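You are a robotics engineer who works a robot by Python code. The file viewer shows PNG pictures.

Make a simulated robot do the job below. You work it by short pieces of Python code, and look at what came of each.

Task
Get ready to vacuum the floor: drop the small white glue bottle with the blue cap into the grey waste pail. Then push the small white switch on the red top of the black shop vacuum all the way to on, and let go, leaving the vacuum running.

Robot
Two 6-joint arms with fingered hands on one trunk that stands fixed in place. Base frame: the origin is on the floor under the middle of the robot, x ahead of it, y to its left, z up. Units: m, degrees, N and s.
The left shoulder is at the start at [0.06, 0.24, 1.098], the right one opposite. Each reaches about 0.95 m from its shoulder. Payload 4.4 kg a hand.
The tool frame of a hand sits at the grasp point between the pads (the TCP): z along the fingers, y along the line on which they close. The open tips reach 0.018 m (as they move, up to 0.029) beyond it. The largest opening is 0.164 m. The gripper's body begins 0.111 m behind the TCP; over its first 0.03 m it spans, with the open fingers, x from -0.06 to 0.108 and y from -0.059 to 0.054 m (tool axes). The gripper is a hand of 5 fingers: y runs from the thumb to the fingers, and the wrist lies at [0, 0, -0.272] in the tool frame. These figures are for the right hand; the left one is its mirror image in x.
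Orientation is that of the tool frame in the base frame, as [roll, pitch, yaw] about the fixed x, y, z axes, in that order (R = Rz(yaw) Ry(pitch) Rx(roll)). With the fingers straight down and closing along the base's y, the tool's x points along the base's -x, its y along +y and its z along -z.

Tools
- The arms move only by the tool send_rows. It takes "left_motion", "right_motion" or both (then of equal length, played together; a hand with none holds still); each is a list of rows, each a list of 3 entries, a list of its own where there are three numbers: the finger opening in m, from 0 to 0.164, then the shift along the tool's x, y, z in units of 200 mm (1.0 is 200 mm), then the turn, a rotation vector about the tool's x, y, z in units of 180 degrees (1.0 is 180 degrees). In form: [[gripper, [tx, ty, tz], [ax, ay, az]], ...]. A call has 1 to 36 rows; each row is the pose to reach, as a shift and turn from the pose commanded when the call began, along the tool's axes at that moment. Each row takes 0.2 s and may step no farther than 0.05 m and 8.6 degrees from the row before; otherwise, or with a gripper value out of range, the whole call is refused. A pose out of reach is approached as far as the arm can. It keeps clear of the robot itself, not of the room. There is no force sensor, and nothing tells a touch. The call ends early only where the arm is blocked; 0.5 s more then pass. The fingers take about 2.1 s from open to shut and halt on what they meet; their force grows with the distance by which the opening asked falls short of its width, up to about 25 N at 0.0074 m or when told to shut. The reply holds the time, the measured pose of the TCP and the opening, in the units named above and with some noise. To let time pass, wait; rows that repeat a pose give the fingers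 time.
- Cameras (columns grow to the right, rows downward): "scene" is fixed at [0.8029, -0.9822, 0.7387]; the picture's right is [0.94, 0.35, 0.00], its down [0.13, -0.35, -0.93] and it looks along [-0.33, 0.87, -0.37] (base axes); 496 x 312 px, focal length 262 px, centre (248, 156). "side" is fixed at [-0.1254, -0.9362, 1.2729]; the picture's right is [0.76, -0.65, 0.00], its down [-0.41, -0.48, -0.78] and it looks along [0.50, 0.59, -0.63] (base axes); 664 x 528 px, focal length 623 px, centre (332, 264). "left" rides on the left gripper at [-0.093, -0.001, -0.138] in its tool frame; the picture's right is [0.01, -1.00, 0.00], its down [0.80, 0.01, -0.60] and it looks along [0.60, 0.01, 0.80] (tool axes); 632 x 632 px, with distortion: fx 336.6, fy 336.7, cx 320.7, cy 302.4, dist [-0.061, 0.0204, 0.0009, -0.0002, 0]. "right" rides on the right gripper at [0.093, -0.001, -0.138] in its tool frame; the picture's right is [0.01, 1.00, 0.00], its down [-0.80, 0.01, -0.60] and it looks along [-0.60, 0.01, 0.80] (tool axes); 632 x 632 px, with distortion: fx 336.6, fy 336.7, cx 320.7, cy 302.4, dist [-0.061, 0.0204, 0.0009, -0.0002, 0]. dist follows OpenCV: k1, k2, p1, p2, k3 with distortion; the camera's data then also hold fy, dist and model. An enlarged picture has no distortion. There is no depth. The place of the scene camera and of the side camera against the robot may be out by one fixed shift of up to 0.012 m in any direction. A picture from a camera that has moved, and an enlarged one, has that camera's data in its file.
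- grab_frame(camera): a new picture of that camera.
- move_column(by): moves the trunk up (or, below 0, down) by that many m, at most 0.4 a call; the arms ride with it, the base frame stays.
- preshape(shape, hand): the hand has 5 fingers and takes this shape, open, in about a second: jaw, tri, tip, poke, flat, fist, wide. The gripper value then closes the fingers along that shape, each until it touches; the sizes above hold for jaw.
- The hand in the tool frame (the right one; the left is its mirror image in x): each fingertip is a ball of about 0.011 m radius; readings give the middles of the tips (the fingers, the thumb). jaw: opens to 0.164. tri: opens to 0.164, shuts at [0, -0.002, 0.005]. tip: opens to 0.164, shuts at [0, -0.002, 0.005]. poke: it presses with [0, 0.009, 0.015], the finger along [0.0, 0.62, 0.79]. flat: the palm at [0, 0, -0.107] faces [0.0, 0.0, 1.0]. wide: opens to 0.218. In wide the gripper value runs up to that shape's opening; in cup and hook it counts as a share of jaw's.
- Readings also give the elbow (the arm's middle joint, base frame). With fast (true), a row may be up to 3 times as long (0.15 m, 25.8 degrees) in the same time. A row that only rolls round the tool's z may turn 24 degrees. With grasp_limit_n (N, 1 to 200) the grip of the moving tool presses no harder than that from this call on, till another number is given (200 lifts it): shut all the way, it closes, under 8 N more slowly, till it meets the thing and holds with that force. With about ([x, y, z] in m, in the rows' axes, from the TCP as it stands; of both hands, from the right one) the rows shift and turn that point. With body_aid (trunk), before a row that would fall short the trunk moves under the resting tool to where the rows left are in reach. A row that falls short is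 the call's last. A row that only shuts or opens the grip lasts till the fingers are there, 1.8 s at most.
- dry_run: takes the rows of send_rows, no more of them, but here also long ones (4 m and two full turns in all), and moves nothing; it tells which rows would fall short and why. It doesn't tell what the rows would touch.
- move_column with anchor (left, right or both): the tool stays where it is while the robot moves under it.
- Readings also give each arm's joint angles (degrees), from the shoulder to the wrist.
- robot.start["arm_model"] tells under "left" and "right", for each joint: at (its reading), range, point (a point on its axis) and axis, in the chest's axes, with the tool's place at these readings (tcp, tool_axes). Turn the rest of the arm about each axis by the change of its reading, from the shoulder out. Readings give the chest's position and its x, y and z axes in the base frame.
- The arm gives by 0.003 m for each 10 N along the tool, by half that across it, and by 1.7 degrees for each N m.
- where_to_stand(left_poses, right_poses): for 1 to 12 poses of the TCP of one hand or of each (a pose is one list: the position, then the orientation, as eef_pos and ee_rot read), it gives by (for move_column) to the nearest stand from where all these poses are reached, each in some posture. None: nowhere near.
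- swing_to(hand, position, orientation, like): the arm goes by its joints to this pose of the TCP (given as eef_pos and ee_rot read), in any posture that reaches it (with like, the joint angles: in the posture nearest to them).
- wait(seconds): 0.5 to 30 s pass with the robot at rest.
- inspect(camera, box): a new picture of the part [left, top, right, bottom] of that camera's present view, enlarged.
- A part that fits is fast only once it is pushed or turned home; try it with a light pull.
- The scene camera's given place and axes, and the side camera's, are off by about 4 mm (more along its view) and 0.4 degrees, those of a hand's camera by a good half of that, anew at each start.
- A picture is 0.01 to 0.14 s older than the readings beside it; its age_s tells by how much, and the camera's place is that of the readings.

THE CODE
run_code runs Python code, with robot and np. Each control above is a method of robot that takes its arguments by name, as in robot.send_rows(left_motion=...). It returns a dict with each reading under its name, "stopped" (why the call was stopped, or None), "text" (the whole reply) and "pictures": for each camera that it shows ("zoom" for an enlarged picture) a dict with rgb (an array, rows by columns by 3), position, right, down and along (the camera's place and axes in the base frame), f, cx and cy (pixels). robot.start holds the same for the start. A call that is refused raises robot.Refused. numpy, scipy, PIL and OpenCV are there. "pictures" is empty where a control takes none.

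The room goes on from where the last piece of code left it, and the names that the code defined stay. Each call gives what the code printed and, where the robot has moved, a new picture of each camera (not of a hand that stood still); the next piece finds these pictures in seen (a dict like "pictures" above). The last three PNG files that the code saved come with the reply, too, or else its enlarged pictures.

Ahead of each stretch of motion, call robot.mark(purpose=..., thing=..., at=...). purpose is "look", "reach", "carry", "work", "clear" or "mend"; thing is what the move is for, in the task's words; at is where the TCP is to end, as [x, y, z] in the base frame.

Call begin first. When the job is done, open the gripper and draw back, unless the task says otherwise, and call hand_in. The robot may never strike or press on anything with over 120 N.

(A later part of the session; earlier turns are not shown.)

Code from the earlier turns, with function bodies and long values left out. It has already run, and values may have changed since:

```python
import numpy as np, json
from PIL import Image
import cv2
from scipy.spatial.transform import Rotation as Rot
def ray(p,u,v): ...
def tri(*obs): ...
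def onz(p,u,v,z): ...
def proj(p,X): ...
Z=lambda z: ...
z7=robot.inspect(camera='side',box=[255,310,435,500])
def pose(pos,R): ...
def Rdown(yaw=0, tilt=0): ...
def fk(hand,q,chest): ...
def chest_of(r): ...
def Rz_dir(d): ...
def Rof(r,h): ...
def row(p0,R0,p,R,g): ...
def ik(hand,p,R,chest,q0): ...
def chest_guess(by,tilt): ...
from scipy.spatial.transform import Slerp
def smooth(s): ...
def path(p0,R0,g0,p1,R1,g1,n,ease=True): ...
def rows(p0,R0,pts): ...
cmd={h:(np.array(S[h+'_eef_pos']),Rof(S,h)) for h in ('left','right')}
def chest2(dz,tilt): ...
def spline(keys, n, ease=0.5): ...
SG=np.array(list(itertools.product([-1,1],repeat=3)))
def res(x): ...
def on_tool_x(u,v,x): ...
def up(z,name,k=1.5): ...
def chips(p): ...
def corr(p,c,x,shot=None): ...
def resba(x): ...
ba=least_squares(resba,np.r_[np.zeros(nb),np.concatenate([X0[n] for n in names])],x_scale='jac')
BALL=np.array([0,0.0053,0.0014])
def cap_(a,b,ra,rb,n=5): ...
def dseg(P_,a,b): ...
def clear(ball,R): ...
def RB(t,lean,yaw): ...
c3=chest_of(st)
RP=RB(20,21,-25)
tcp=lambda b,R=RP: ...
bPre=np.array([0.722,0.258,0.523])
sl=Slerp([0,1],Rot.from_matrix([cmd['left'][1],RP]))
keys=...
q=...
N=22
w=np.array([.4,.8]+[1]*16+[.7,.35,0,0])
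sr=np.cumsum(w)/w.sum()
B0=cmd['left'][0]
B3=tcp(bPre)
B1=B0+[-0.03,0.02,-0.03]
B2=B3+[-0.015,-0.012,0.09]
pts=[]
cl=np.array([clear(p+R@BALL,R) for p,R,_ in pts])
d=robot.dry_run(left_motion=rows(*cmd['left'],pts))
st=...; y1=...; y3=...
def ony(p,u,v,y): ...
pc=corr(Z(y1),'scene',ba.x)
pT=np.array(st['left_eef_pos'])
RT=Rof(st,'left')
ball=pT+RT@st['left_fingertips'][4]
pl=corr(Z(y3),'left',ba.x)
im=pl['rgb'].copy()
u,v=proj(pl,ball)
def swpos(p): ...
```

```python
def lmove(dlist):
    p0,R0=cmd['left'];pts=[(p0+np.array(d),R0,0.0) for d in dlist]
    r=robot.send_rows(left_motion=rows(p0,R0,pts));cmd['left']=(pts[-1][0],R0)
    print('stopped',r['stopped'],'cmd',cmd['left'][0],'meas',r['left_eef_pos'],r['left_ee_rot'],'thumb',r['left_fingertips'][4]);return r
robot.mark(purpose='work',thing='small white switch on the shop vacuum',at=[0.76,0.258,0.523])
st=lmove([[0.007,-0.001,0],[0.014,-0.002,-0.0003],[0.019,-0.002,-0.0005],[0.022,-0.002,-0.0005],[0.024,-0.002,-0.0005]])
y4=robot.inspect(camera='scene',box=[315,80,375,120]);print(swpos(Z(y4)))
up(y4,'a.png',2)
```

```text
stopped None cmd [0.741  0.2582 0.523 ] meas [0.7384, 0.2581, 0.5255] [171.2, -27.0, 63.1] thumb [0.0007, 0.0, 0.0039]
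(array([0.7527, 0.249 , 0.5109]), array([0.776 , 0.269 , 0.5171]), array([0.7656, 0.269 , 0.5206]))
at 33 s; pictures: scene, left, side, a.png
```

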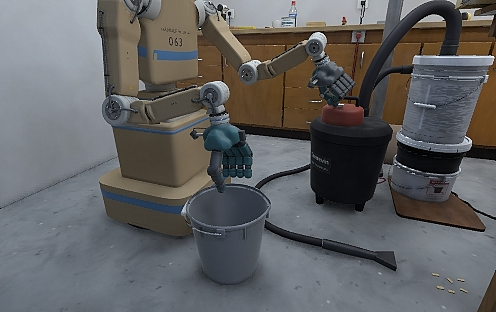

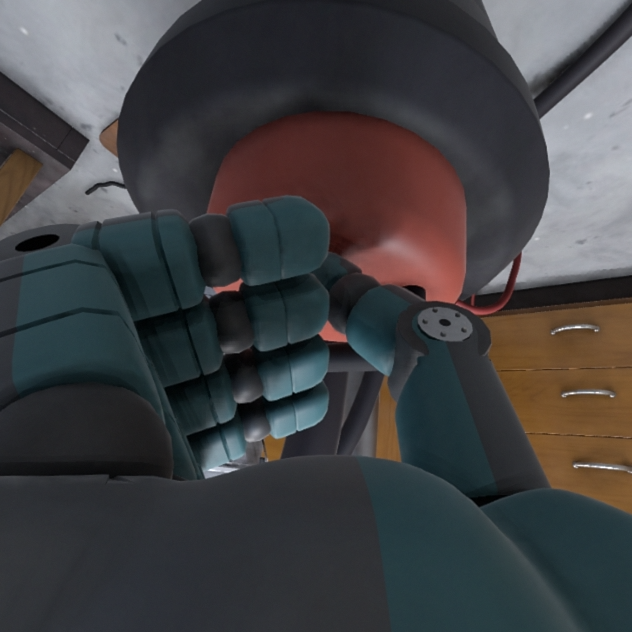

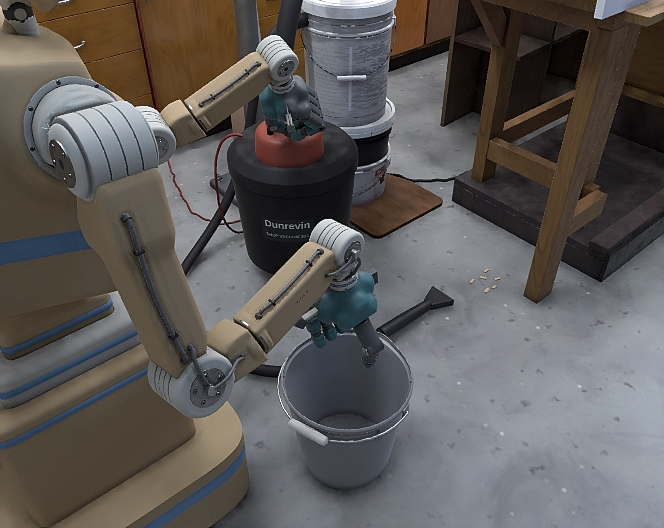

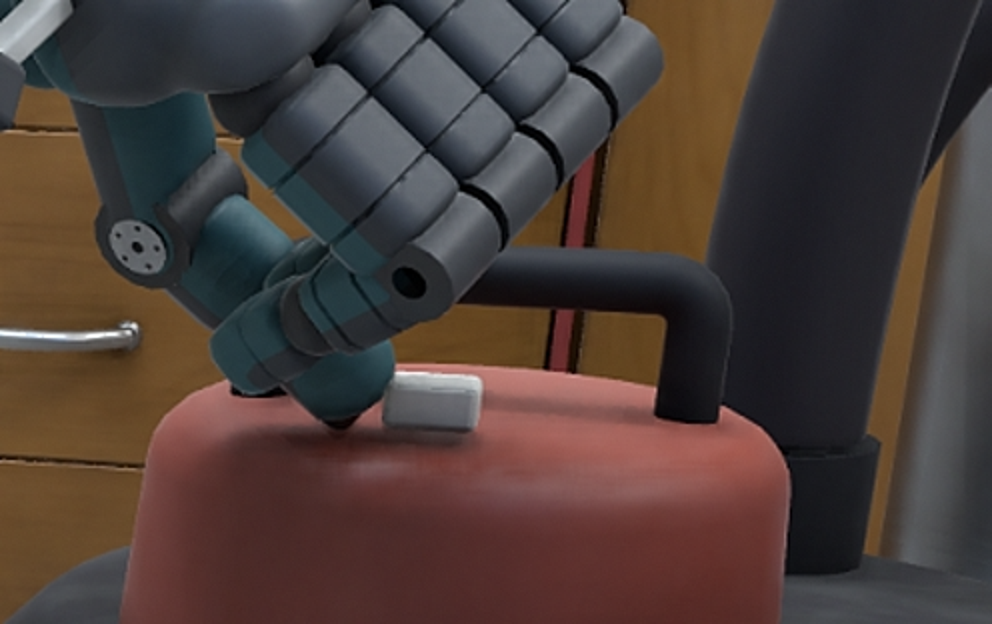

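```python
def shift(a,b,box):
    x0,y0,x1,y1_=box;A=cv2.cvtColor(Z(a)['rgb'],cv2.COLOR_RGB2GRAY).astype(np.float32);B=cv2.cvtColor(Z(b)['rgb'],cv2.COLOR_RGB2GRAY).astype(np.float32)
    k=4;T=cv2.resize(A[y0:y1_,x0:x1],None,fx=k,fy=k,interpolation=cv2.INTER_CUBIC);m=60
    W=cv2.resize(B[y0-10:y1_+10,x0-10:x1+m],None,fx=k,fy=k,interpolation=cv2.INTER_CUBIC)
    c=cv2.matchTemplate(W,T,cv2.TM_CCOEFF_NORMED);_,mx,_,loc=cv2.minMaxLoc(c)
    p=Z(a);mm=1000*((np.array([0.77,0.26,0.51])-p['position'])@p['along'])/p['f']
    return round((loc[0]/k-10)*mm,2),round((loc[1]/k-10)*mm,2),round(mx,2)
print('switch',shift(y1,y4,(215,184,248,220)),'post',shift(y1,y4,(315,150,372,218)))
```

```text
switch (np.float64(0.86), np.float64(0.0), 0.98) post (np.float64(0.0), np.float64(0.0), 1.0)
at 33 s; pictures: none, as the robot has not moved
```

```python
st=lmove([[0.002,0,-0.0003],[0.004,0,-0.0005]])
y5=robot.inspect(camera='scene',box=[315,80,375,120])
print('switch',shift(y1,y5,(215,184,248,220)),'post',shift(y1,y5,(315,150,372,218)))
up(y5,'a.png',2)
```

```text
stopped None cmd [0.745  0.2582 0.5225] meas [0.7442, 0.2576, 0.5241] [171.1, -27.2, 63.3] thumb [0.0007, 0.0, 0.0039]
switch (np.float64(6.47), np.float64(0.29), 0.97) post (np.float64(0.0), np.float64(0.0), 1.0)
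at 34 s; pictures: scene, left, side, a.png
```

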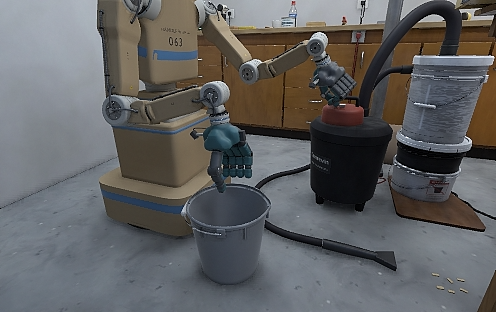

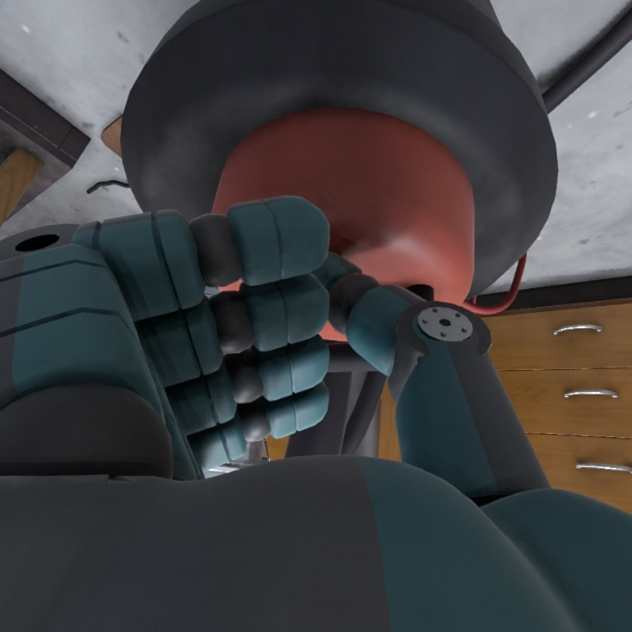

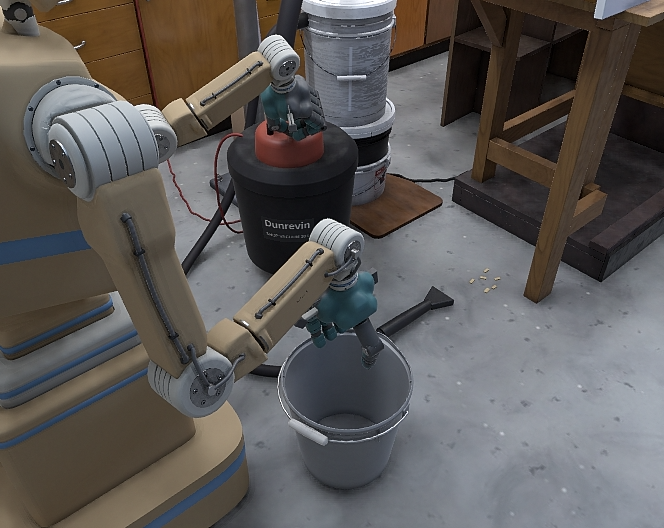

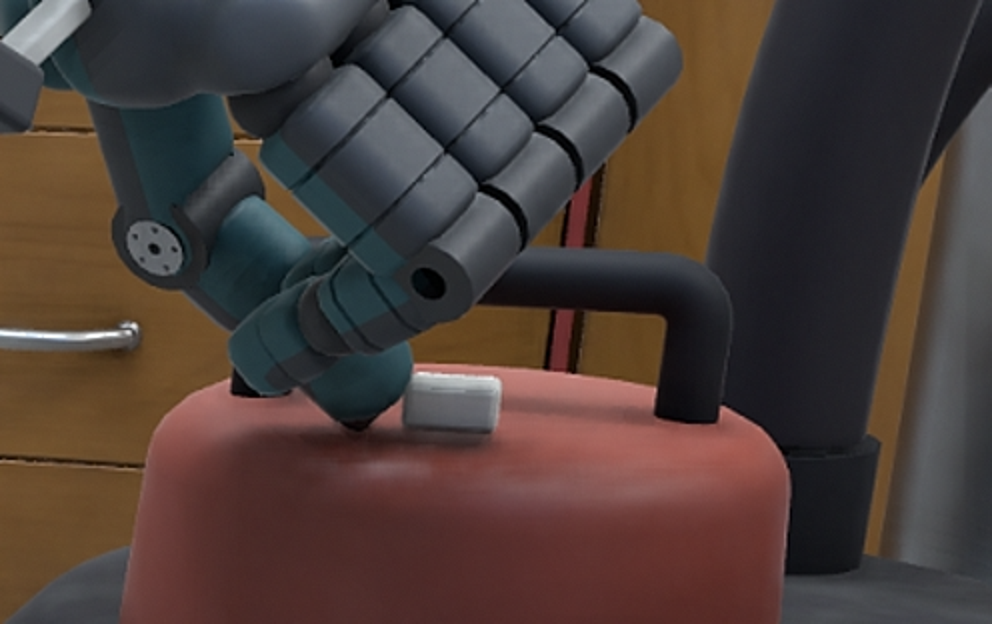

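```python
last=6.47
for i in range(5):
    st=lmove([[0.003,0,0],[0.006,0,0]])
    y6=robot.inspect(camera='scene',box=[315,80,375,120])
    a=shift(y1,y6,(215,184,248,220));b=shift(y1,y6,(315,150,372,218));print('switch',a,'post',b)
    mv=a[0]-b[0]-last;last=a[0]-b[0]
    if mv<4.0 or abs(b[0])>0.5 or st['stopped']: break
up(y6,'a.png',2)
```

```text
stopped None cmd [0.751  0.2582 0.5225] meas [0.7513, 0.2592, 0.523] [171.1, -27.2, 63.3] thumb [0.0001, 0.0006, 0.0031]
switch (np.float64(14.96), np.float64(0.72), 0.96) post (np.float64(0.0), np.float64(0.0), 1.0)
stopped None cmd [0.757  0.2582 0.5225] meas [0.7545, 0.2576, 0.5251] [171.3, -27.0, 63.2] thumb [-0.0006, -0.0025, 0.0042]
switch (np.float64(14.96), np.float64(0.58), 0.95) post (np.float64(0.0), np.float64(0.0), 1.0)
at 35 s; pictures: scene, left, side, a.png
```

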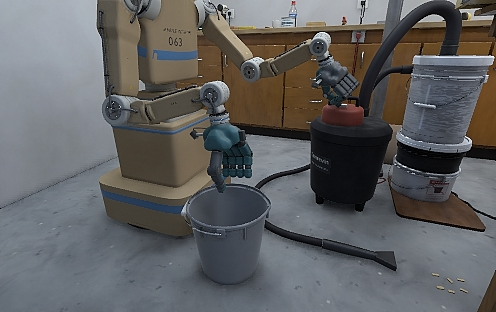

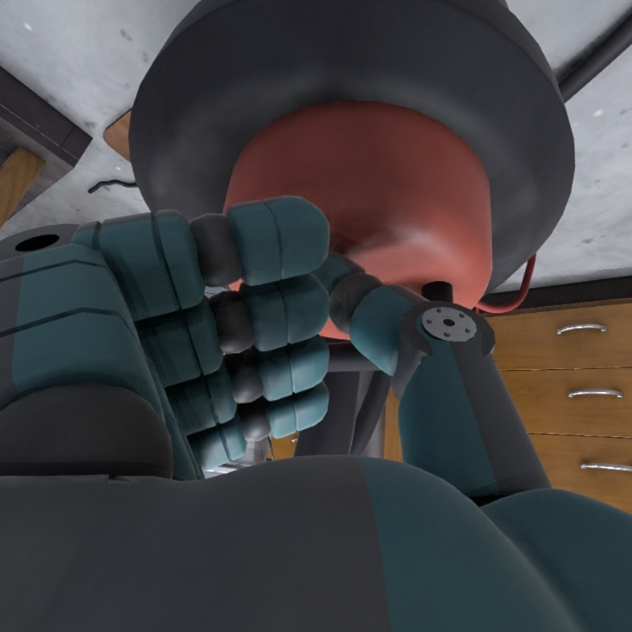

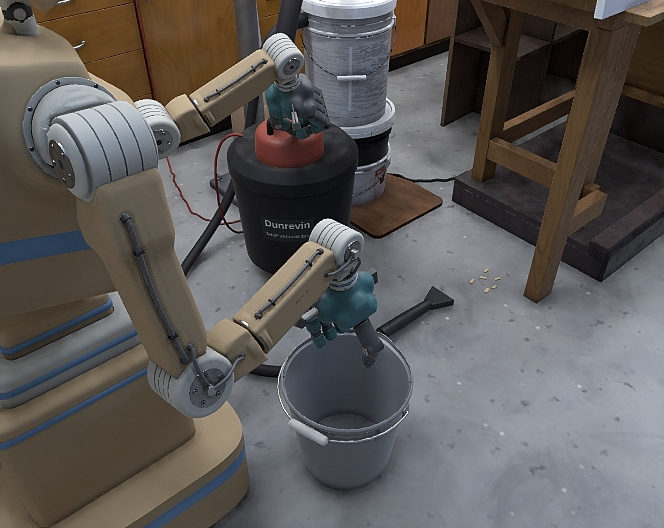

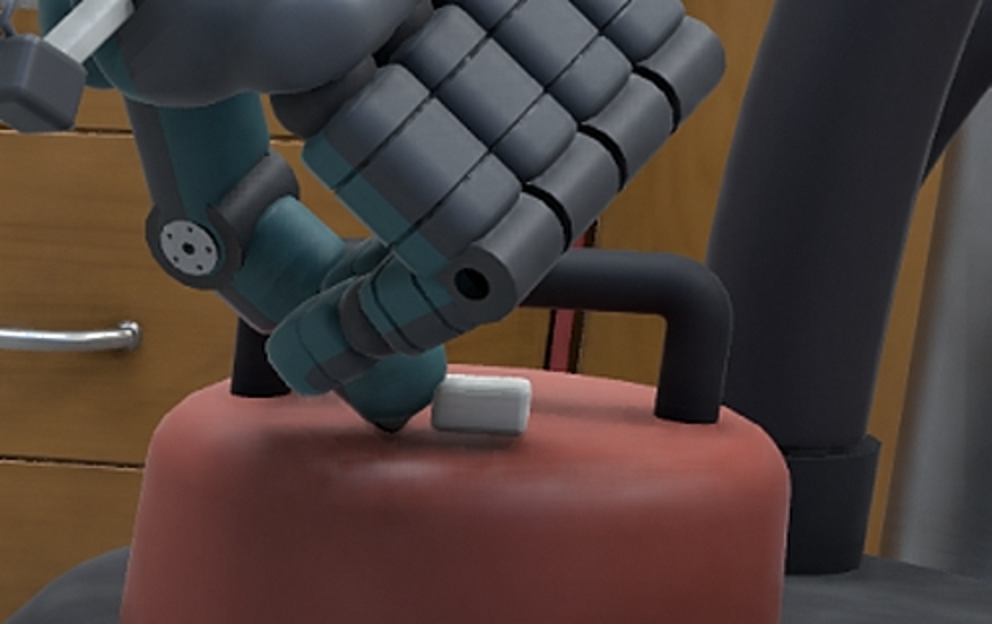

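```python
p0=cmd['left'][0]
dl=[[-0.006,0,0.001],[-0.016,-0.002,0.006],[-0.028,-0.007,0.022],[-0.042,-0.015,0.048],[-0.057,-0.024,0.08],[-0.071,-0.033,0.11],[-0.081,-0.039,0.131],[-0.085,-0.042,0.14]]
print([round(min(clear(p0+np.array(d)+RP@BALL,RP)),3) for d in dl])
robot.mark(purpose='clear',thing='small white switch on the shop vacuum',at=[float(v) for v in p0+dl[-1]])
st=lmove(dl)
r=robot.preshape(shape='jaw',hand='left');print(r['text'])
y7=robot.inspect(camera='scene',box=[315,80,375,120])
print('switch',shift(y1,y7,(215,184,248,220)),'post',shift(y1,y7,(315,150,372,218)))
y8=robot.inspect(camera='side',box=[255,95,335,175])
y9=robot.inspect(camera='right',box=[90,0,550,340])
```

```text
[np.float64(0.018), np.float64(0.022), np.float64(0.036), np.float64(0.06), np.float64(0.088), np.float64(0.118), np.float64(0.14), np.float64(0.15)]
stopped None cmd [0.672  0.2162 0.6625] meas [0.6955, 0.2332, 0.6142] [170.9, -27.2, 63.1] thumb [-0.0004, 0.0, 0.0025]
time_s: 38.1
left_eef_pos: [0.6955, 0.233, 0.6141]
left_ee_rot: [170.9, -27.2, 63.1]
left_grip_width: 0.162
left_shape: jaw
left_fingertips: [[-0.0431, 0.0899, 0.0078], [-0.0133, 0.0906, 0.0067], [0.0135, 0.0901, 0.0072], [0.0424, 0.0899, 0.0078], [-0.0002, -0.0872, 0.0085]]
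left_joint angles: [55.4, 5.7, 0.0, 95.3, -17.8, -116.2, -26.3]
left_elbow: [0.3513, 0.2225, 0.6561]
right_eef_pos: [0.4664, -0.2869, 0.354]
right_ee_rot: [179.8, 8.1, 176.7]
right_grip_width: 0.0789
right_shape: jaw
right_fingertips: [[0.0429, 0.051, 0.0074], [0.0141, 0.0507, 0.0069], [-0.0138, 0.0511, 0.0067], [-0.0436, 0.0512, 0.0071], [0.0002, -0.0542, 0.0027]]
right_joint angles: [11.7, 14.1, 0.0, 110.9, 12.4, -98.6, -78.5]
right_elbow: [0.1092, -0.3218, 0.5599]
trunk travel left (down, up): [-0.164, 0.577]
chest position: [0.0717, 0.0006, 0.9101]
chest axes: [[0.966, 0.0002, -0.2586], [0.0, 1.0, 0.0009], [0.2586, -0.0008, 0.966]]
switch (np.float64(14.96), np.float64(0.86), 0.99) post (np.float64(0.0), np.float64(0.0), 1.0)
at 38 s; pictures: scene, left, side, 201_zoom.png, 202_zoom.png, 203_zoom.png
```

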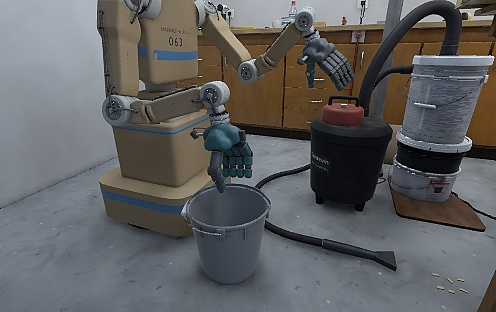

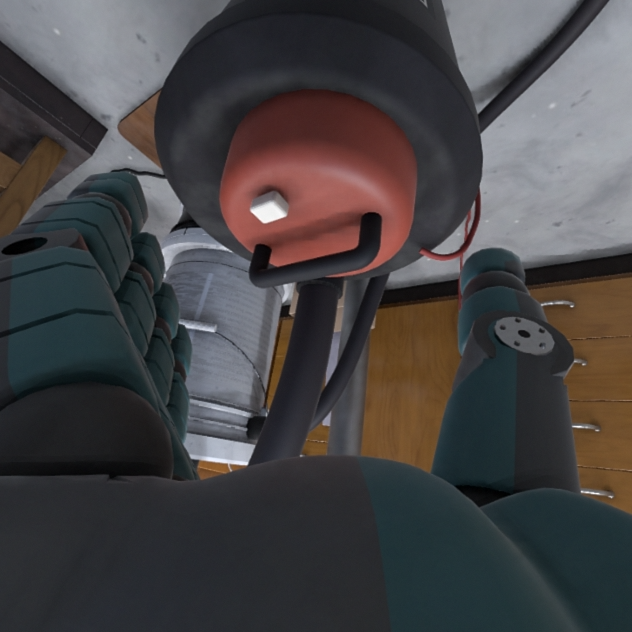

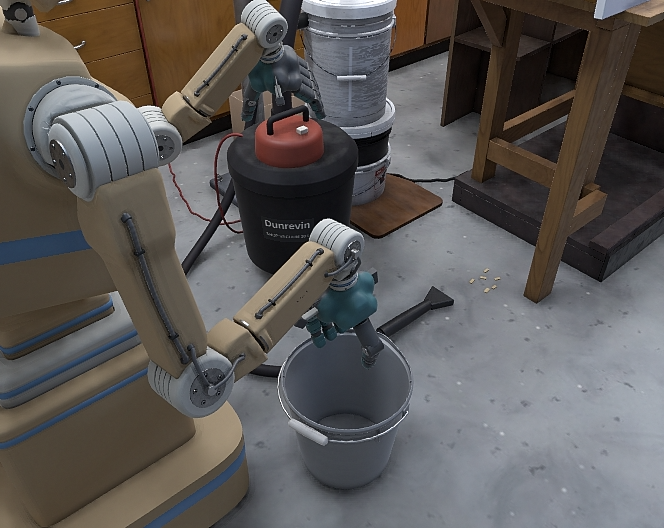

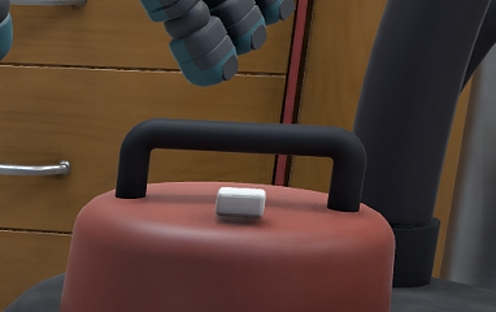

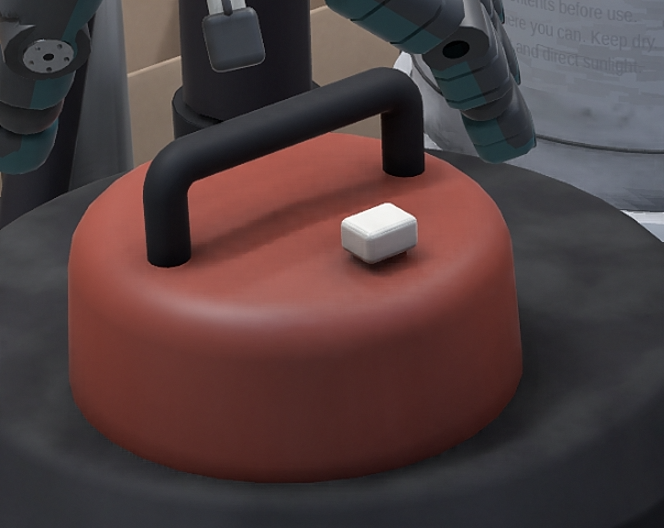

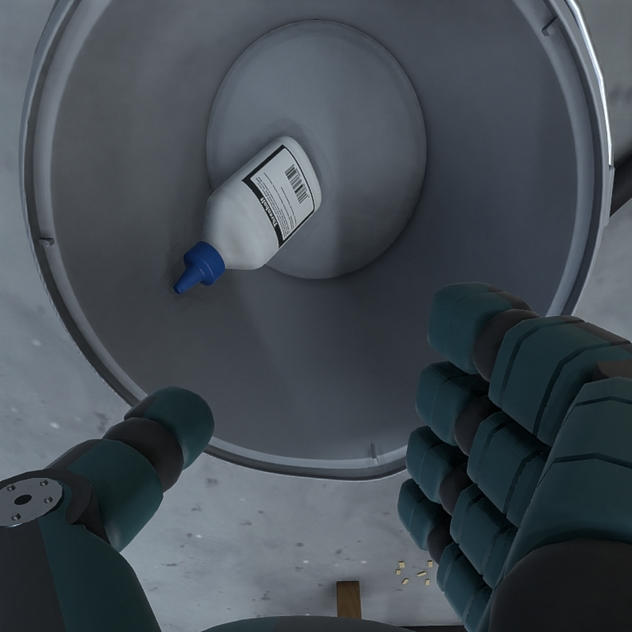

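```python
robot.mark(purpose='clear',thing='small white switch on the shop vacuum',at=[0.695,0.233,0.734])
r=robot.move_column(by=0.12);print(r['stopped'],r['left_eef_pos'],r['right_eef_pos'])
y10=robot.inspect(camera='scene',box=[315,80,375,120])
print('switch',shift(y1,y10,(215,184,248,220)),'post',shift(y1,y10,(315,150,372,218)))
y11=robot.inspect(camera='side',box=[255,310,435,500])
print('pail unchanged: mean abs diff on lower part',np.abs(Z(y11)['rgb'][330:].astype(float)-Z(z7)['rgb'][330:]).mean())
```

```text
None [0.6957, 0.2314, 0.7314] [0.4661, -0.2869, 0.4725]
switch (np.float64(14.96), np.float64(0.86), 0.99) post (np.float64(0.0), np.float64(0.0), 1.0)
pail unchanged: mean abs diff on lower part 2.4489574459453975
at 40 s; pictures: scene, right, left, side, 206_zoom.png, 207_zoom.png
```

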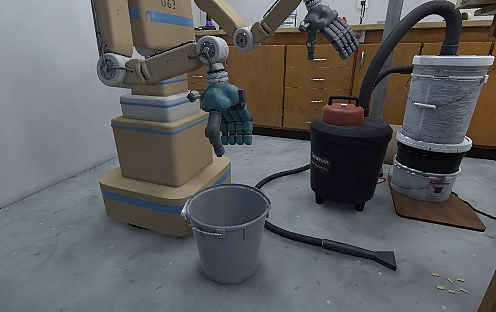

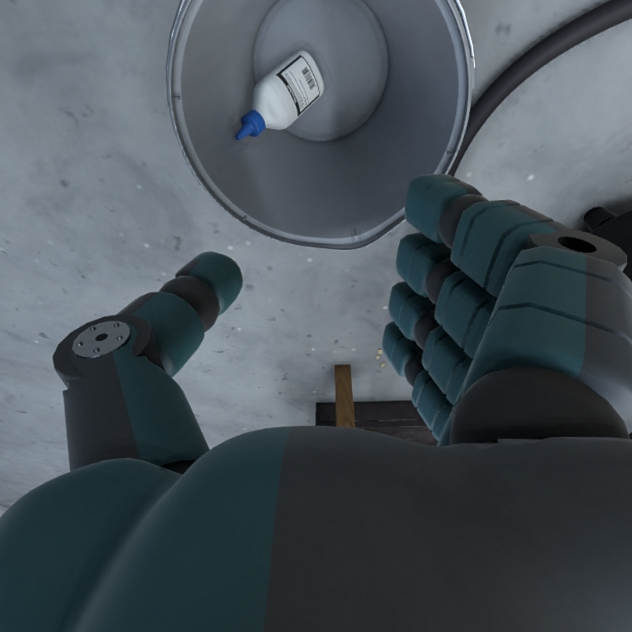

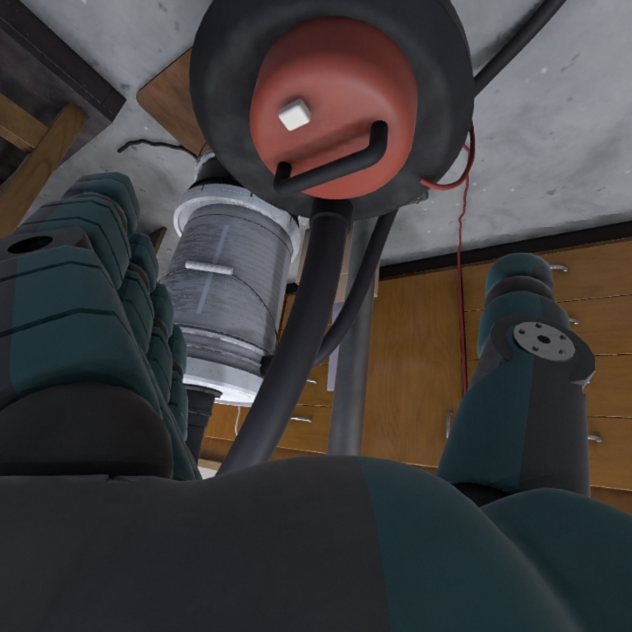

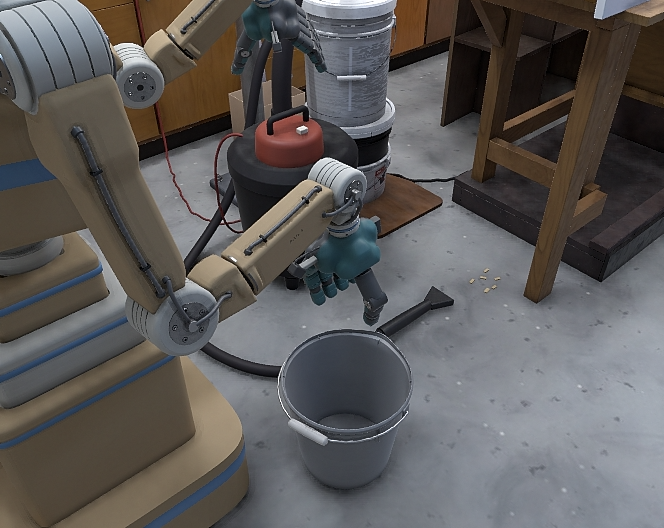

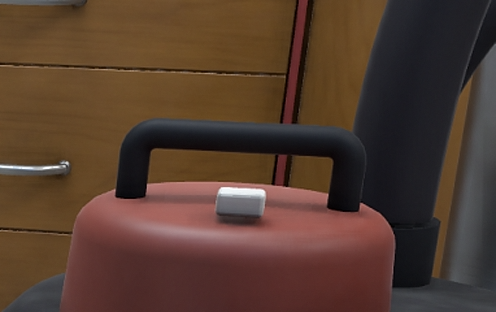

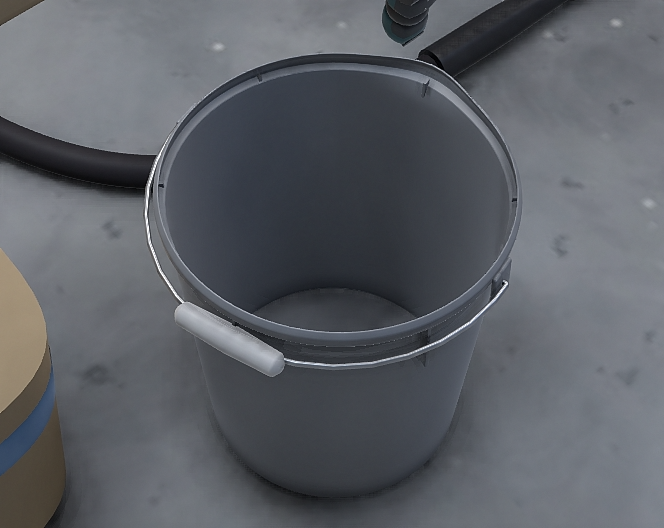

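Request:
hand_in()

```text
Handed in.
```

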